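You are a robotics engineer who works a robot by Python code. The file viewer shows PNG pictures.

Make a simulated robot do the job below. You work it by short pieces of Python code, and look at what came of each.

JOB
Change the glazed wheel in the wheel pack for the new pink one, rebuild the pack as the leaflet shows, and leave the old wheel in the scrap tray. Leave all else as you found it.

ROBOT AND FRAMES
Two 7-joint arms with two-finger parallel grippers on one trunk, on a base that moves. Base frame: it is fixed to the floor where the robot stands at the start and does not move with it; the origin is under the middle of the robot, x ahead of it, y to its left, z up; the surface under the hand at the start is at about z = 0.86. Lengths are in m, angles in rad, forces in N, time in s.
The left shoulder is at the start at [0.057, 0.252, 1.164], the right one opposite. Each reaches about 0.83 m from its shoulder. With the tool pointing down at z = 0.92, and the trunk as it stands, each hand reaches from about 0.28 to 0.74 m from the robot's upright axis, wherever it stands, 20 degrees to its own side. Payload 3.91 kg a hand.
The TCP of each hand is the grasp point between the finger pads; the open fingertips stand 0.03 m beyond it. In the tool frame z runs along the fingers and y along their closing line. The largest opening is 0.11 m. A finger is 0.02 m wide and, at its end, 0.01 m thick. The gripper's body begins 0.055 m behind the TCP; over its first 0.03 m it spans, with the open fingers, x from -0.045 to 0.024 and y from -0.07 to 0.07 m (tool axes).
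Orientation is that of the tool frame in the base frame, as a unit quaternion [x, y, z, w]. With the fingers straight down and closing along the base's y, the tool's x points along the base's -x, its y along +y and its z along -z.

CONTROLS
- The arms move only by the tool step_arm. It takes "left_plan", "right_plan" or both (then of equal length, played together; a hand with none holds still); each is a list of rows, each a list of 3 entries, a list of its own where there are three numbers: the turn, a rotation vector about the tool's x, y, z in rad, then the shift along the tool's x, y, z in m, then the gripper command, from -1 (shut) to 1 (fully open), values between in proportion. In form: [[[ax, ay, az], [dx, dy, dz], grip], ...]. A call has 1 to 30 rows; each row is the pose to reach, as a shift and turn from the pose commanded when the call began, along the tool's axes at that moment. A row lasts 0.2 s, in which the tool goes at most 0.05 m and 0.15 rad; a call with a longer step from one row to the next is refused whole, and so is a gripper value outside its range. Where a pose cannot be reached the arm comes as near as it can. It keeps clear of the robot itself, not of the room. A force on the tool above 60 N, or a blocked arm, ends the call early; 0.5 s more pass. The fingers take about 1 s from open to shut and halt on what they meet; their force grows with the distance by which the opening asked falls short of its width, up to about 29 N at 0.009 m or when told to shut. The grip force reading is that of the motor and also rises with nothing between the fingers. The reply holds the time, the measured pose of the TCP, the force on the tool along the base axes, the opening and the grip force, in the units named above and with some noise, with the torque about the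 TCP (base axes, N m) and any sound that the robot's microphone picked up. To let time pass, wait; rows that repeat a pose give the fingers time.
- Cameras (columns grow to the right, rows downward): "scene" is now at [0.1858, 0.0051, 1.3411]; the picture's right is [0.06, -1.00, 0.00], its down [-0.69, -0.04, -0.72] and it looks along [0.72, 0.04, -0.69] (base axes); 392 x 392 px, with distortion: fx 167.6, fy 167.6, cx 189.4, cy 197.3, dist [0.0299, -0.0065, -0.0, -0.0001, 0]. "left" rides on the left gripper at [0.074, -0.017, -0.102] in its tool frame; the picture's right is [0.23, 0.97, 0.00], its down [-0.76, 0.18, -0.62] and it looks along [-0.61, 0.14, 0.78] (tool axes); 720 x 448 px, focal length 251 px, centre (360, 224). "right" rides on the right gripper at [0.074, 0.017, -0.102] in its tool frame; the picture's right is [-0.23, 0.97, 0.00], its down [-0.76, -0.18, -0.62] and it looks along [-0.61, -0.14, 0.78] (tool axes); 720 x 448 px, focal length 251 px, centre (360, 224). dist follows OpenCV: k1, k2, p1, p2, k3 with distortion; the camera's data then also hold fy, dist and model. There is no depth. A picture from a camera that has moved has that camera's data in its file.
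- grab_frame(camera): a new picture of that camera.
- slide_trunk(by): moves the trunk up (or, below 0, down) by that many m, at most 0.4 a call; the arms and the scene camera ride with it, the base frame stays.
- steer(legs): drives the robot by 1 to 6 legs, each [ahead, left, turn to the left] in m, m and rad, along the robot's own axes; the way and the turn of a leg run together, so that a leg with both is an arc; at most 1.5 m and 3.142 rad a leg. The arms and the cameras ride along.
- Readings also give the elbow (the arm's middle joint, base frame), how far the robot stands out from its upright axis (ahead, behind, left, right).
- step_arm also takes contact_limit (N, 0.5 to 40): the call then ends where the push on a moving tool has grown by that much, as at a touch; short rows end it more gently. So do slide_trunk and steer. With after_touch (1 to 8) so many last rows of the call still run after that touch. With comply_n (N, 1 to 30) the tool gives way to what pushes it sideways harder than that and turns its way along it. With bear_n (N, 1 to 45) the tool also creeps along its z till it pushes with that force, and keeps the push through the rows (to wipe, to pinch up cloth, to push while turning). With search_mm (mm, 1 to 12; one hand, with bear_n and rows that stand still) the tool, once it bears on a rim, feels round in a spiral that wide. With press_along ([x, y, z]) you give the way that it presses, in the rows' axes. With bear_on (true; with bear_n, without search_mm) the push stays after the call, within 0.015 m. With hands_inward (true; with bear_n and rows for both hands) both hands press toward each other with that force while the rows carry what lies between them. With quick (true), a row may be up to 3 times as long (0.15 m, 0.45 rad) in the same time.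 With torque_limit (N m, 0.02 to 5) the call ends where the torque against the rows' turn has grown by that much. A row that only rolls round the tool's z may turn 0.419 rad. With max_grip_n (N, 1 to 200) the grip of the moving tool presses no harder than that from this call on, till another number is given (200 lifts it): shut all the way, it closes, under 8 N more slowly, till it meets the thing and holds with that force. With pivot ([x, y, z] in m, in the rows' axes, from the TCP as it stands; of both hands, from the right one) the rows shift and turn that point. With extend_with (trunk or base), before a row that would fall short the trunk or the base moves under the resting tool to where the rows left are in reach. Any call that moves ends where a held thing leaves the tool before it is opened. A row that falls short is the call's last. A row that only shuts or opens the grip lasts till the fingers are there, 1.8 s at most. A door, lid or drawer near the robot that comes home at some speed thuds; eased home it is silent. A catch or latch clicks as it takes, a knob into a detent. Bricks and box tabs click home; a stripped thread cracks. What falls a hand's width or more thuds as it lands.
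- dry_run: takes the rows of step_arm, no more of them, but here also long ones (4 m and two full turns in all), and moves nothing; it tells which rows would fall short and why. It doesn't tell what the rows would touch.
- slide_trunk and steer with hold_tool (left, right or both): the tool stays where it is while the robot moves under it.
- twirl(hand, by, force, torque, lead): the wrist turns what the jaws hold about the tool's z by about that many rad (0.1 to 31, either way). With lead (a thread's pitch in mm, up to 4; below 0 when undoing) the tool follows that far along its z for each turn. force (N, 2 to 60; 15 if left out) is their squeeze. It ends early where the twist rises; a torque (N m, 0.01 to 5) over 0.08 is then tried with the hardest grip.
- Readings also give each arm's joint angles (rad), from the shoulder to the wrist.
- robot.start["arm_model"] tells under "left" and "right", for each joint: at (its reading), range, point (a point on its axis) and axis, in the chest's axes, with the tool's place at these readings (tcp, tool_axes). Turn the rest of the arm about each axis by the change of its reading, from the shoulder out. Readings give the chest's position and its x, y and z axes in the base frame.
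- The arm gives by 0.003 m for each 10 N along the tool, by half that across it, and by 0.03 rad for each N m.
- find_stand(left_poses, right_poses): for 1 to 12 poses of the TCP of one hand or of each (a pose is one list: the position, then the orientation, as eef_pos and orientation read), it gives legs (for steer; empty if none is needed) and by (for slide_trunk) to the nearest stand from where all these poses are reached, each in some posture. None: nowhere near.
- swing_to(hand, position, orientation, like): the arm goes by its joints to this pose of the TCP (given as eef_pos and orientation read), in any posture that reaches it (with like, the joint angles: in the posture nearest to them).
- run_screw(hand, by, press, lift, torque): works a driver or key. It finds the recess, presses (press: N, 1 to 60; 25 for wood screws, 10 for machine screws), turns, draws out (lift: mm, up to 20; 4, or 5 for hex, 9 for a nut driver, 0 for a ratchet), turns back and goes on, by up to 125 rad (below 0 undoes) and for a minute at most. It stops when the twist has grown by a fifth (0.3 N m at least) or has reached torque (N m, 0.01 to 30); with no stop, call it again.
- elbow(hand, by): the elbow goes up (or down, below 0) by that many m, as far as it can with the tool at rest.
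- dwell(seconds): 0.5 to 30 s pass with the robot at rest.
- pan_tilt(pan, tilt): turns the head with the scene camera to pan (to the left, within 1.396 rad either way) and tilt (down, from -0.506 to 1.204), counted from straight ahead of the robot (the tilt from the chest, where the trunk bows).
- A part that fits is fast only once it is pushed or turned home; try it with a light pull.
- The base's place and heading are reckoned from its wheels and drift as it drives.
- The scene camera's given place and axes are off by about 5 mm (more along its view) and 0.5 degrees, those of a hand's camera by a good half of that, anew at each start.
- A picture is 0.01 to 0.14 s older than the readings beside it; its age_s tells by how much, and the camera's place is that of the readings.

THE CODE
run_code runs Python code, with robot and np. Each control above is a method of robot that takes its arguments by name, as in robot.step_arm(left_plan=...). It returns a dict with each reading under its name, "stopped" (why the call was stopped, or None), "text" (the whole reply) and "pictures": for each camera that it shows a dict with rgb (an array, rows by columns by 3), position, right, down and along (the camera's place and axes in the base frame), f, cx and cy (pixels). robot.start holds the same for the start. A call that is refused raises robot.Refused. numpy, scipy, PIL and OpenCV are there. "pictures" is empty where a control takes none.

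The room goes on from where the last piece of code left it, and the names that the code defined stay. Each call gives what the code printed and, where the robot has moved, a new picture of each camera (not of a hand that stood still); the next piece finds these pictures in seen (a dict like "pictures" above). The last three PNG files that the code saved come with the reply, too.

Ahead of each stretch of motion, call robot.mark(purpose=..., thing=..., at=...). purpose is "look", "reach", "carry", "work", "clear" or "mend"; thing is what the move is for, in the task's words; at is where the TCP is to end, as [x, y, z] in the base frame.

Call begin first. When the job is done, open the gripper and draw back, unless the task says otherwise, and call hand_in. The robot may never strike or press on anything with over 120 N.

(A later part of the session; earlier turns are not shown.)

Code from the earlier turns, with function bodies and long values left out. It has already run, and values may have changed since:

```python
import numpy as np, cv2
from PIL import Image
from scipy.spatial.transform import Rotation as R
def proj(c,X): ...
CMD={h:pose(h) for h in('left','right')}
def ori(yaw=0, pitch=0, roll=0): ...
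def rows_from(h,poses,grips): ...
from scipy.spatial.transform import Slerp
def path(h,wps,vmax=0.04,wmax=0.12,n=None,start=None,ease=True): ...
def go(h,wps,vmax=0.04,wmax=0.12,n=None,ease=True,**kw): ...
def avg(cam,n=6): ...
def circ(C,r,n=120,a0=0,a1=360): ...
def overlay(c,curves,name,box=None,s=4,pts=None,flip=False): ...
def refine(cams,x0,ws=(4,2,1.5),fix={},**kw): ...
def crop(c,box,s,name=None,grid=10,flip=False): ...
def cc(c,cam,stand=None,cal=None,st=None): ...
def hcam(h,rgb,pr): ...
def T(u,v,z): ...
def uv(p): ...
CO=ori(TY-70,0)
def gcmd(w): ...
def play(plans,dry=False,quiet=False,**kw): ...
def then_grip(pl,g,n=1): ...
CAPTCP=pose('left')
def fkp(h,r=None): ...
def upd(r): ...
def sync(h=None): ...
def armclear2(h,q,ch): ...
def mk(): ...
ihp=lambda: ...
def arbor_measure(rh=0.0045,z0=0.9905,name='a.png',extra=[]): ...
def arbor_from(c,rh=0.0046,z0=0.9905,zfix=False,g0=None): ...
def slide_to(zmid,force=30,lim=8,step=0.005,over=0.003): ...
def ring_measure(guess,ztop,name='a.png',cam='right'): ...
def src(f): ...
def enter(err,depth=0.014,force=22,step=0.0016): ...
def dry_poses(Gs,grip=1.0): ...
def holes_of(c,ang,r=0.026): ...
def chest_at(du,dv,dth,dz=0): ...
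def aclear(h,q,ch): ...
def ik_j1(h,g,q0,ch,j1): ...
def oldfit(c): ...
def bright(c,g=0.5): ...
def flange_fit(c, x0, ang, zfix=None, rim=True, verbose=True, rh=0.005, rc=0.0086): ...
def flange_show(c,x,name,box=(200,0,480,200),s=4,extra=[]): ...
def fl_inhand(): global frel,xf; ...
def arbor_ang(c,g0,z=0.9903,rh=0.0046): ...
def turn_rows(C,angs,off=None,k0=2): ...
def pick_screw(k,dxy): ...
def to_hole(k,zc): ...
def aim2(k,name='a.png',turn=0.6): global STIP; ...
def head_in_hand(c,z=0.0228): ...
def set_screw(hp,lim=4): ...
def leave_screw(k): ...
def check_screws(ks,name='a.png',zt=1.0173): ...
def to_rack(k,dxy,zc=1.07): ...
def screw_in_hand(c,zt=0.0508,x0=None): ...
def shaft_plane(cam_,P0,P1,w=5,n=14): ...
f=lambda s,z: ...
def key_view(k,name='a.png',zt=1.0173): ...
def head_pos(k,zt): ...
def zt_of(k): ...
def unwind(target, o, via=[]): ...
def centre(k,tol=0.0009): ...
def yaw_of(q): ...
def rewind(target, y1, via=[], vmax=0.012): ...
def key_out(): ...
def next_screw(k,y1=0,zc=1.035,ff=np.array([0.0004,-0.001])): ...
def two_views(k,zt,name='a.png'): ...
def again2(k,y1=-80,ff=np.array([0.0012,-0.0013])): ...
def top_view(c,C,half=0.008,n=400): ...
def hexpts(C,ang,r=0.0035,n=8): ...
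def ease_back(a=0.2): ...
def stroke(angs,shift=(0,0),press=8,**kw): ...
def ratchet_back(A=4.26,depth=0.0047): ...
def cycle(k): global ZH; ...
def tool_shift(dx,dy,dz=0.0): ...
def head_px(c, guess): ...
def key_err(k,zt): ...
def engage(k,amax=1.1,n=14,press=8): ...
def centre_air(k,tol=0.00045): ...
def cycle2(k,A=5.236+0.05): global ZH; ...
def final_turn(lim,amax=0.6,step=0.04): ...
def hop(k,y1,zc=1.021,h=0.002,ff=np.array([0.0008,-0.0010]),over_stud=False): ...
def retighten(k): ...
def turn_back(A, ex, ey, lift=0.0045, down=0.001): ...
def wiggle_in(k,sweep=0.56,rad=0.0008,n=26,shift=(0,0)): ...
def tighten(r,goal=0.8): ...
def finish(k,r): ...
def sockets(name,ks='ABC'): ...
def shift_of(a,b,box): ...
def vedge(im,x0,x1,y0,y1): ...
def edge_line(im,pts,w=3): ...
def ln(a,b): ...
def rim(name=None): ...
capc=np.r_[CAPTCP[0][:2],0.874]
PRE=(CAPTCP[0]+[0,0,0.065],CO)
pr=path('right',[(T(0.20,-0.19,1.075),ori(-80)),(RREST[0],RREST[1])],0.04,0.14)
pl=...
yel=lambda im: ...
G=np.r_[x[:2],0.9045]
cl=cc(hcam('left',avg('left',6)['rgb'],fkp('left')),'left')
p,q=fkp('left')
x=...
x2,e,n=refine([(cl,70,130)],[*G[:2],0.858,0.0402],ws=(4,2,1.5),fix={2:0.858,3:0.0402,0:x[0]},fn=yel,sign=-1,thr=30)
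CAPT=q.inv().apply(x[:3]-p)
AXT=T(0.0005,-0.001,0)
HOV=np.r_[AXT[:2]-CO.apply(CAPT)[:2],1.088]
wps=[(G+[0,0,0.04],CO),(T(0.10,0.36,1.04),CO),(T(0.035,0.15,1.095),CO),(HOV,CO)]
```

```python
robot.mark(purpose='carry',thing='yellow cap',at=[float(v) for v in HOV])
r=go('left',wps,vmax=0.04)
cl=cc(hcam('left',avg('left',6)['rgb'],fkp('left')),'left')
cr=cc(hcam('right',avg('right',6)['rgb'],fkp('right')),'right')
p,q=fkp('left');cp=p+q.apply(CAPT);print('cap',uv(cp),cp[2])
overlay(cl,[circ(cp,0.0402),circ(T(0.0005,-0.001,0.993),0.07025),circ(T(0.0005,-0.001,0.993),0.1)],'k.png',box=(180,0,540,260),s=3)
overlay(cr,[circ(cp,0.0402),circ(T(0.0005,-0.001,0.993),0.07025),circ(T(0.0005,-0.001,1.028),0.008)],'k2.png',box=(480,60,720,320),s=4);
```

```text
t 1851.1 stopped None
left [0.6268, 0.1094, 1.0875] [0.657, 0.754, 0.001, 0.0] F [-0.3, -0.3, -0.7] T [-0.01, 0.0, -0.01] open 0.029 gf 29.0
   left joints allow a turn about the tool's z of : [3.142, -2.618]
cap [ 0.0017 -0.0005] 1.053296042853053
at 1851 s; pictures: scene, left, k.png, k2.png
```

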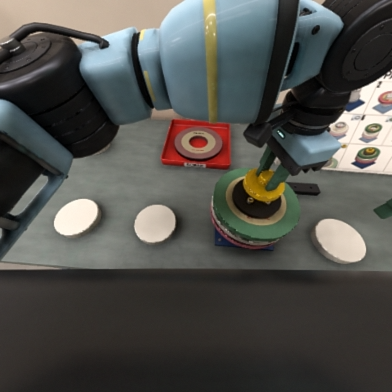

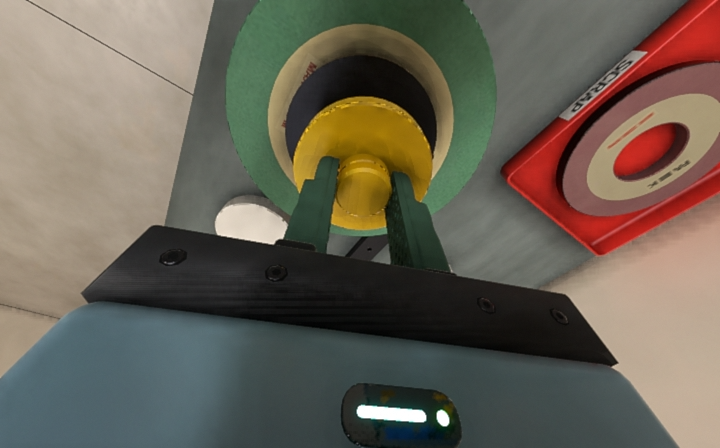

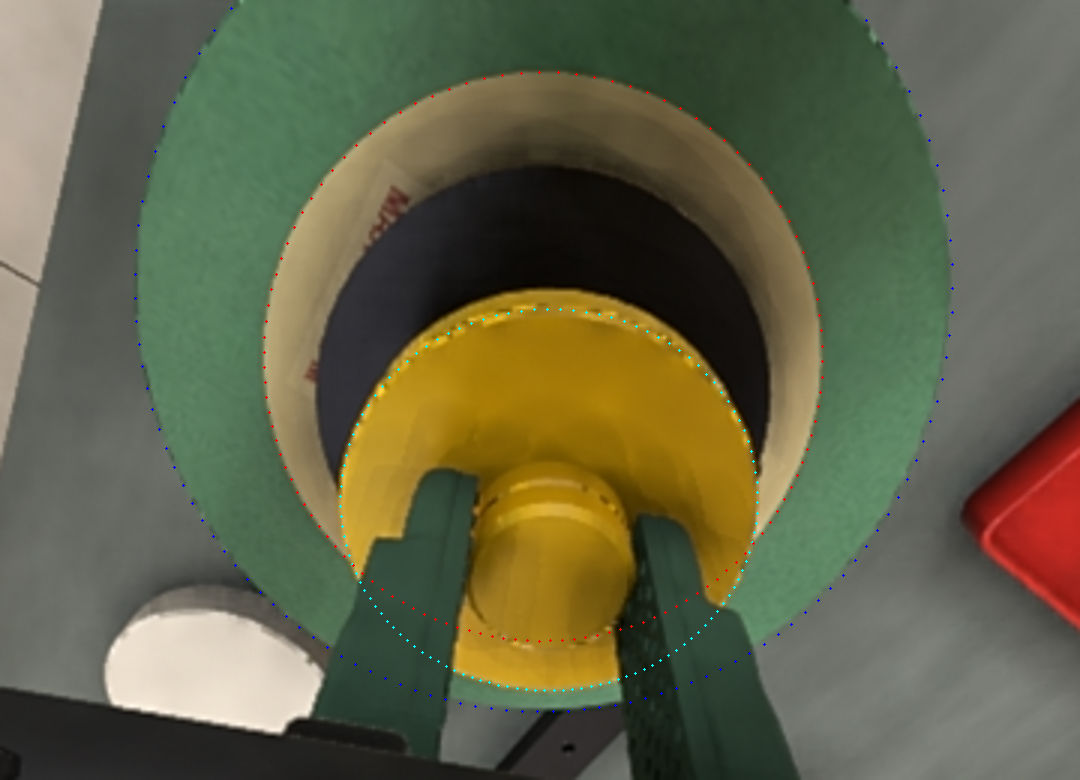

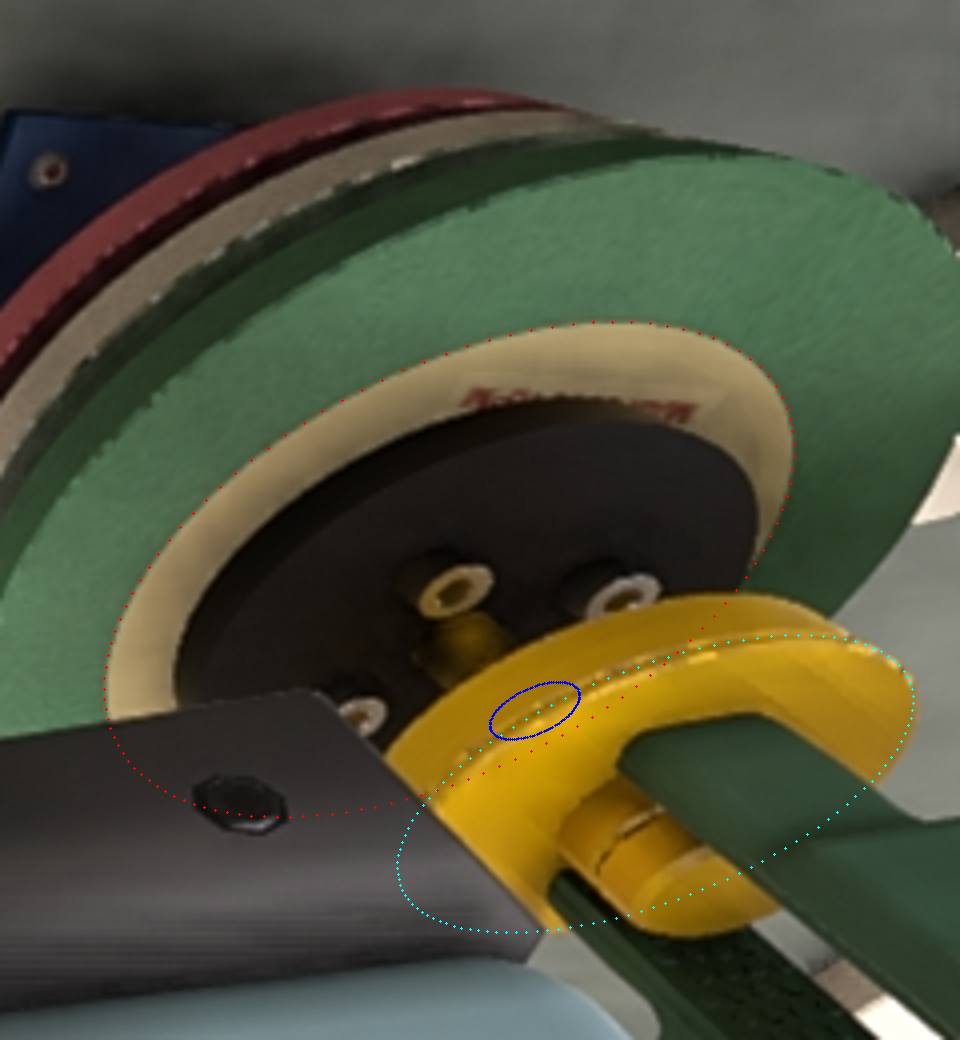

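```python
red=lambda im:im[...,0]
xl,e,n=refine([(cl,-30,210)],[*T(0.0005,-0.001,0.993),0.07025],ws=(4,2,1.5),fix={3:0.07025},fn=red,sign=-1,thr=15);print('label L',uv(xl),xl[2],e,n)
xf,e,n=refine([(cl,10,150)],[*T(0.0005,-0.001,0.993),0.055],ws=(6,3,1.5),fix={2:xl[2]},fn=red,sign=1,thr=15);print('flange L',uv(xf),xf[2:],e,n)
xr,e,n=refine([(cr,110,330)],[*T(0.0005,-0.001,0.993),0.07025],ws=(4,2,1.5),fix={3:0.07025},fn=red,sign=-1,thr=15);print('label R',uv(xr),xr[2],e,n)
xc,e,n=refine([(cl,-25,25),(cl,160,210),(cl,255,300)],[*cp,0.0402],ws=(3,2,1.5),fix={2:cp[2],3:0.0402},fn=yel,sign=-1,thr=30);print('cap L',uv(xc),e,n)
print(uv(CMD['left'][0]),uv(fkp('left')[0]))
```

```text
label L [ 0.0002 -0.0011] 0.9924 0.04 [82]
flange L [ 0.0027 -0.0043] [0.9924 0.0586] 0.08 [89]
label R [0.0009 0.0002] 0.9919 0.06 [75]
cap L [ 0.0014 -0.0005] 0.07 [53, 90, 84]
[ 0.0014 -0.0005] [ 0.0014 -0.0005]
at 1851 s; pictures: none, as the robot has not moved
```

```python
p,q=CMD['left'];dd=np.r_[(xl[:2]-xc[:2]),0]*0.9
robot.mark(purpose='carry',thing='yellow cap',at=[float(p[0]+dd[0]),float(p[1]+dd[1]),1.053])
r=go('left',[(p+dd+[0,0,-0.006],q),(np.r_[(p+dd)[:2],1.050],q)],vmax=0.004,ease=False,contact_limit=5)
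print(r.get('heard'),uv(fkp('left')[0]),fkp('left')[0][2]);print(r['text'][-600:])
```

```text
t 1853.7 stopped stopped in row 10 (left hand): the force on the tool changed by as much as was asked; the commanded pose now lies on the row's line, as far along as the tool got
left [0.6253, 0.1103, 1.0555] [0.657, 0.754, 0.001, 0.001] F [0.2, -0.4, 1.2] T [0.0, -0.02, -0.01] open 0.029 gf 29.2
   left joints allow a turn about the tool's z of : [3.142, -2.618]
   stopped in row 10 (left hand) : the force on the tool changed by as much as was asked; the commanded pose now lies on the row's line, as far along as the tool got
None [-0.0002 -0.0017] 1.0551625023897933
477, -1.316, 2.335, -1.307, 1.827, -2.461]
right_elbow: [0.2999, -0.2709, 1.1884]
left joints allow a turn about the tool's z of: [3.142, -2.618]
trunk travel left (down, up): [-0.437, 0.078]
robot x, y, heading: [0.2615, 0.3202, -0.122]
stands out: [0.447, 0.28, 0.318, 0.649]
chest position: [0.294, 0.3132, 1.185]
chest axes: [[0.9165, -0.1137, -0.3836], [0.1231, 0.9924, 0.0], [0.3807, -0.0472, 0.9235]]
head pan, tilt: [0.002, 0.998]
stopped in row 10 (left hand): the force on the tool changed by as much as was asked; the commanded pose now lies on the row's line, as far along as the tool got
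at 1854 s; pictures: scene, left
```

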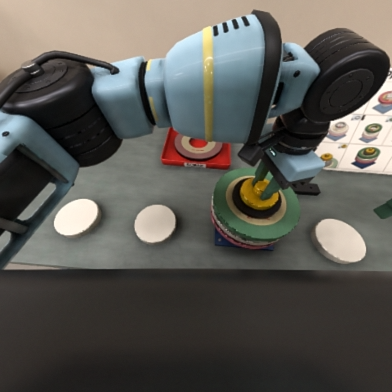

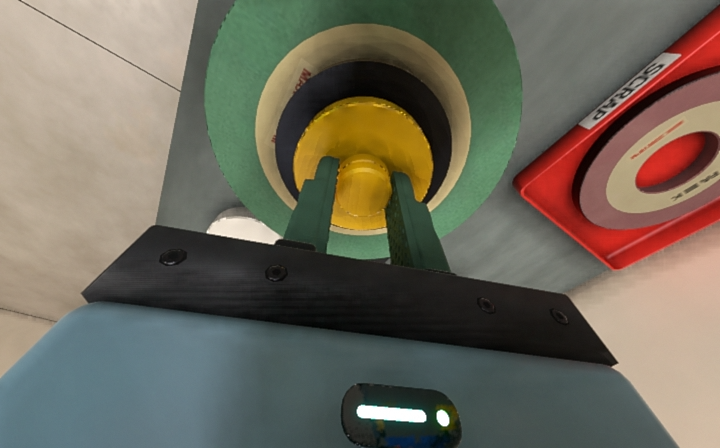

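```python
def capz():
    c=cc(hcam('right',avg('right',6)['rgb'],fkp('right')),'right')
    return c
c_before=capz()
p,q=CMD['left']
robot.mark(purpose='work',thing='yellow cap',at=[float(p[0]),float(p[1]),1.052])
r=go('left',[(p-[0,0,0.010],q)],n=6,ease=False,contact_limit=20)
print(r.get('heard'),uv(fkp('left')[0]),fkp('left')[0][2]);print([l for l in r['text'].split('\n') if 'heard' in l or 'sound' in l or 'click' in l])
c_after=capz()
Image.fromarray(np.hstack([crop(c_before,(540,160,700,290),5),crop(c_after,(540,160,700,290),5)])).save('k.png')
```

```text
t 1855.2 stopped None
left [0.6259, 0.1106, 1.0547] [0.657, 0.754, 0.001, 0.001] F [0.0, 2.0, 19.0] T [0.12, -0.01, -0.06] open 0.029 gf 29.3
   left joints allow a turn about the tool's z of : [3.142, -2.618]
   heard : snap
snap [ 0.0003 -0.0005] 1.053168388813708
['heard: snap']
at 1855 s; pictures: scene, k.png
```

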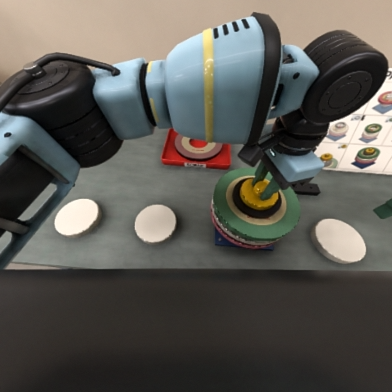

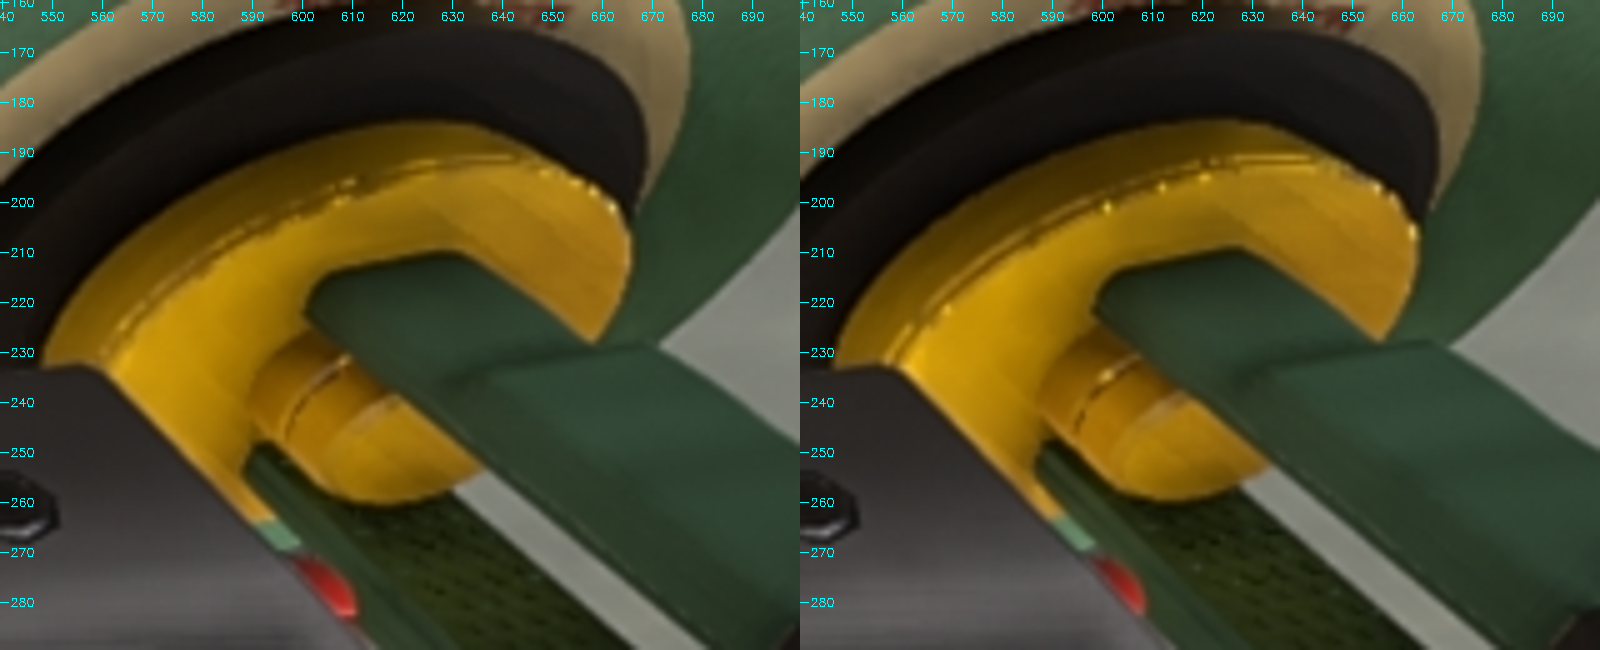

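```python
p,q=CMD['left'];print(p,fkp('left')[0])
robot.mark(purpose='work',thing='yellow cap',at=[float(p[0]),float(p[1]),1.0545])
zs=[p[2]+0.003,p[2]+0.0055,p[2]+0.007,p[2]+0.007,p[2]+0.007]
r=play({'left':([(np.r_[p[:2],z],q) for z in zs],[-1.0]*len(zs))})
print(CMD['left'][0],fkp('left')[0],r.get('heard'),[l for l in r['text'].split('\n') if 'mean' in l])
```

```text
[0.6248 0.1111 1.0532] [0.6248 0.1111 1.0532]
t 1856.2 stopped None
left [0.6259, 0.1106, 1.0547] [0.657, 0.754, 0.001, 0.001] F [0.7, -0.1, 2.7] T [-0.05, -0.02, 0.03] open 0.029 gf 29.2
   left joints allow a turn about the tool's z of : [3.142, -2.618]
[0.6252 0.1096 1.0554] [0.6252 0.1096 1.0554] None ['left_mean force: [-0.33, 0.56, 1.92]', 'right_mean force: [0.08, -0.26, 0.15]']
at 1856 s; pictures: scene
```

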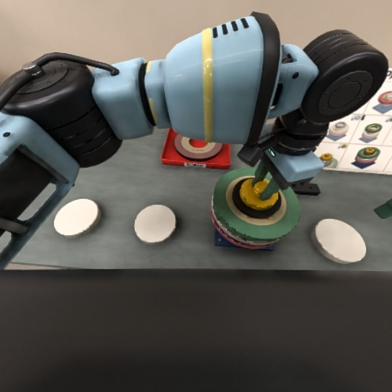

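```python
rows=[[[0.0,0.0,0.0],[0.0,0.0,-z],-1.0] for z in (0.001,0.002,0.002,0.002,0.002)]
r=upd(robot.step_arm(left_plan=rows));sync()
print(r['stopped'],r['left_eef_pos'],fkp('left')[0],r.get('heard'),r['left_force'],[l for l in r['text'].split('\n') if 'mean' in l])
c3=capz()
Image.fromarray(np.hstack([crop(c_after,(540,160,700,290),5),crop(c3,(540,160,700,290),5)])).save('k.png')
```

```text
None [0.6259, 0.1106, 1.0547] [0.6248 0.1097 1.0553] None [-0.1, 0.4, -3.4] ['left_mean force: [-0.3, -0.14, -2.66]', 'right_mean force: [0.12, 0.02, -0.12]']
at 1857 s; pictures: scene, k.png
```

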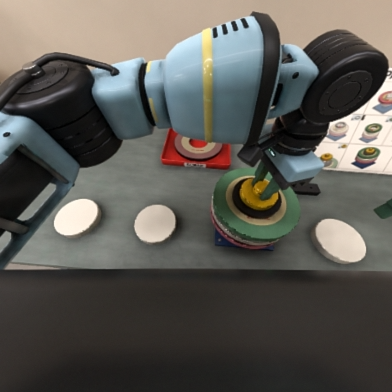

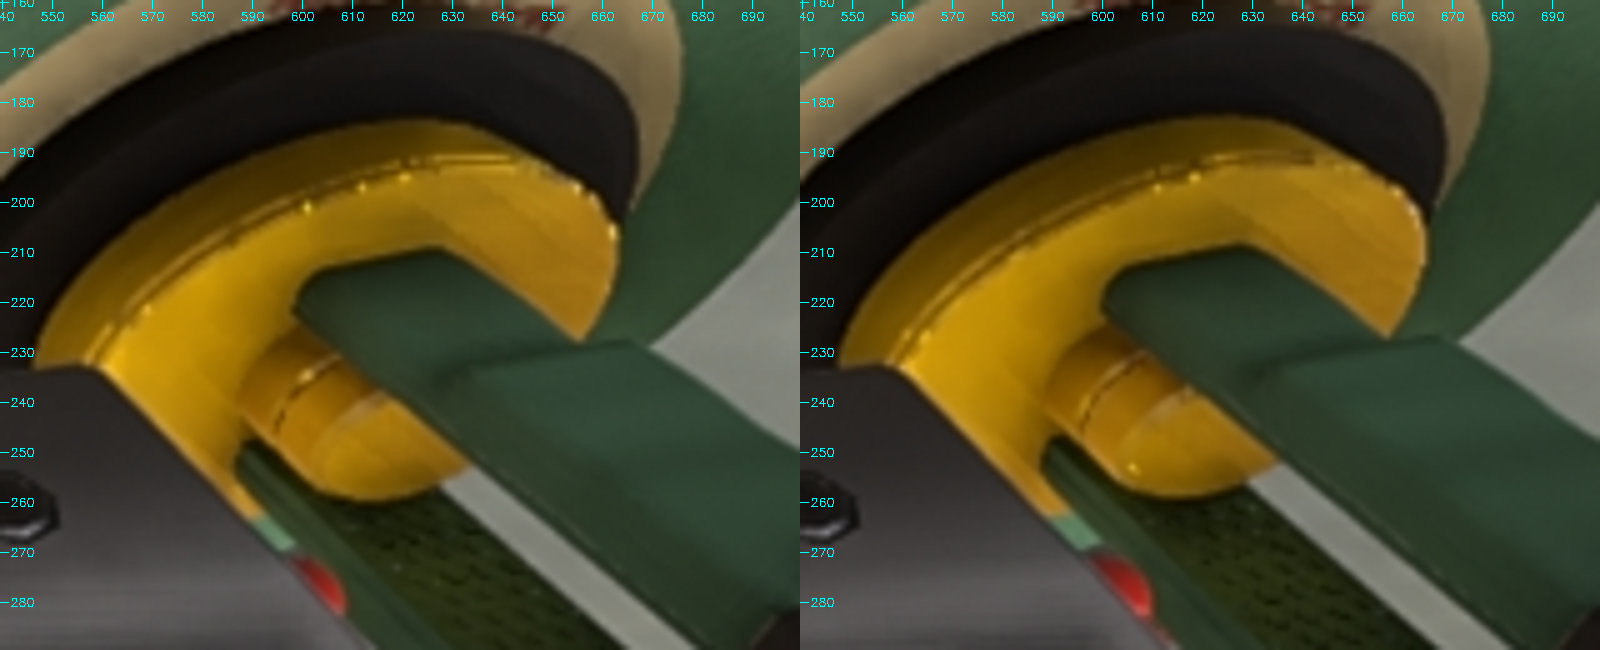

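```python
p,q=CMD['left']
LREST=(T(-0.06,0.26,1.12),ori(-40))
g=gcmd(0.055)
pl=path('left',[(p+[0,0,0.045],q,g),(T(-0.02,0.10,1.125),ori(-70),g),(LREST[0],LREST[1],g)],0.04,0.12)
pl=([(p-[0,0,0.001],q)]*3+pl[0],[g]*(3+len(pl[0])))
play({'left':(list(pl[0]),list(pl[1]))},dry=True)
robot.mark(purpose='clear',thing='yellow cap',at=[float(v) for v in LREST[0]])
r=play({'left':pl});print(r.get('heard'))
sc=cc(avg('scene',8),'scene')
s0=robot.start['pictures']['scene']
Image.fromarray(np.hstack([crop(s0,(0,0,392,392),2.2,grid=0),crop(sc,(0,0,392,392),2.2,grid=0)])).save('k.png')
cr=cc(hcam('right',avg('right',6)['rgb'],fkp('right')),'right')
overlay(cr,[circ(T(0.0009,0.0002,1.019),0.0402,n=40),circ(T(0.0009,0.0002,0.992),0.07025,n=40)],'k2.png',box=(430,60,720,300),s=4);
```

```text
every row is in reach
t 1860.6 stopped None
left [0.622, 0.3791, 1.1201] [0.339, 0.941, -0.001, 0.0] F [0.0, 0.6, 0.0] T [-0.03, 0.02, -0.04] open 0.055 gf 0.1
   left joints allow a turn about the tool's z of : [4.014, -2.269]
None
at 1861 s; pictures: scene, left, k.png, k2.png
```

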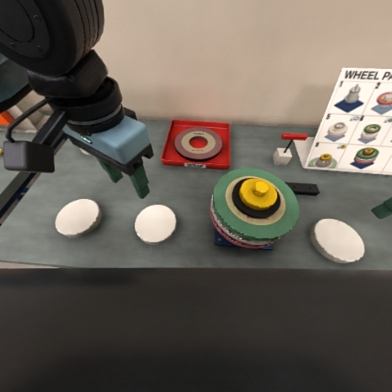

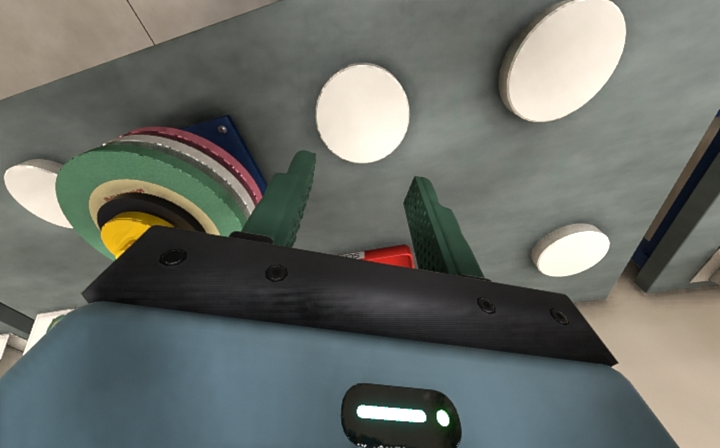

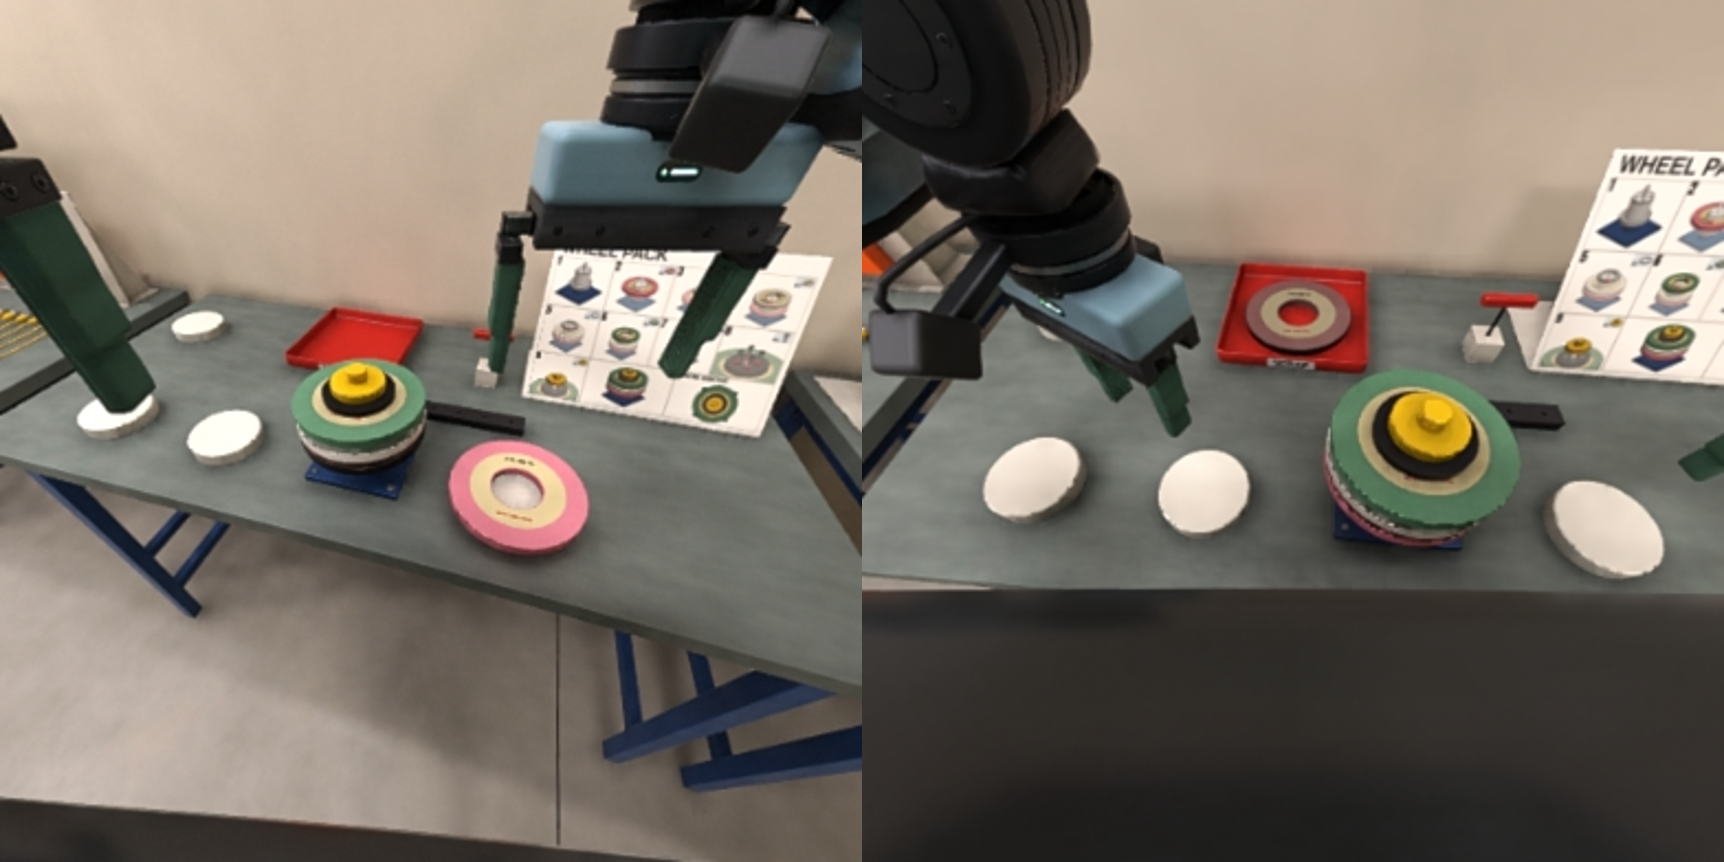

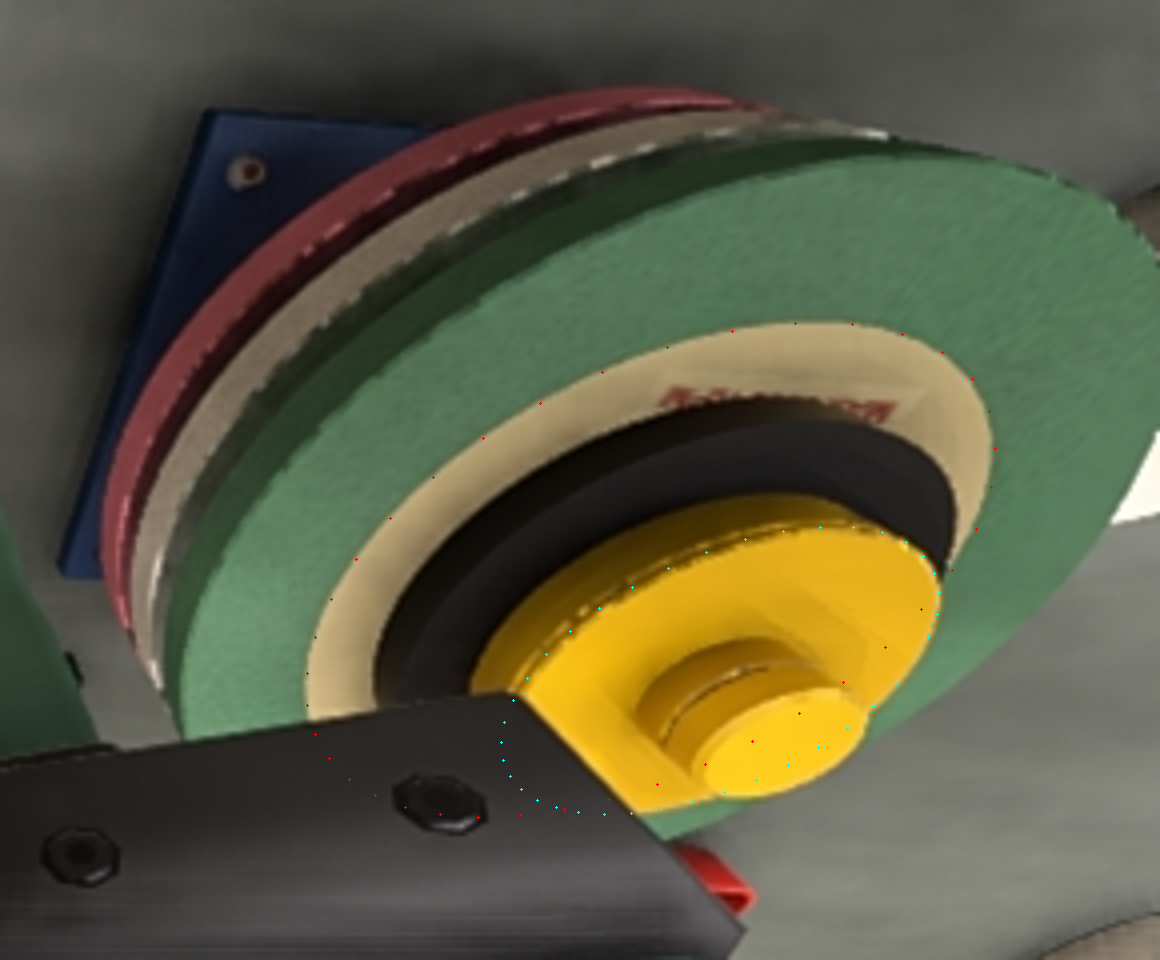

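Request:
hand_in()

```text
Handed in.
```

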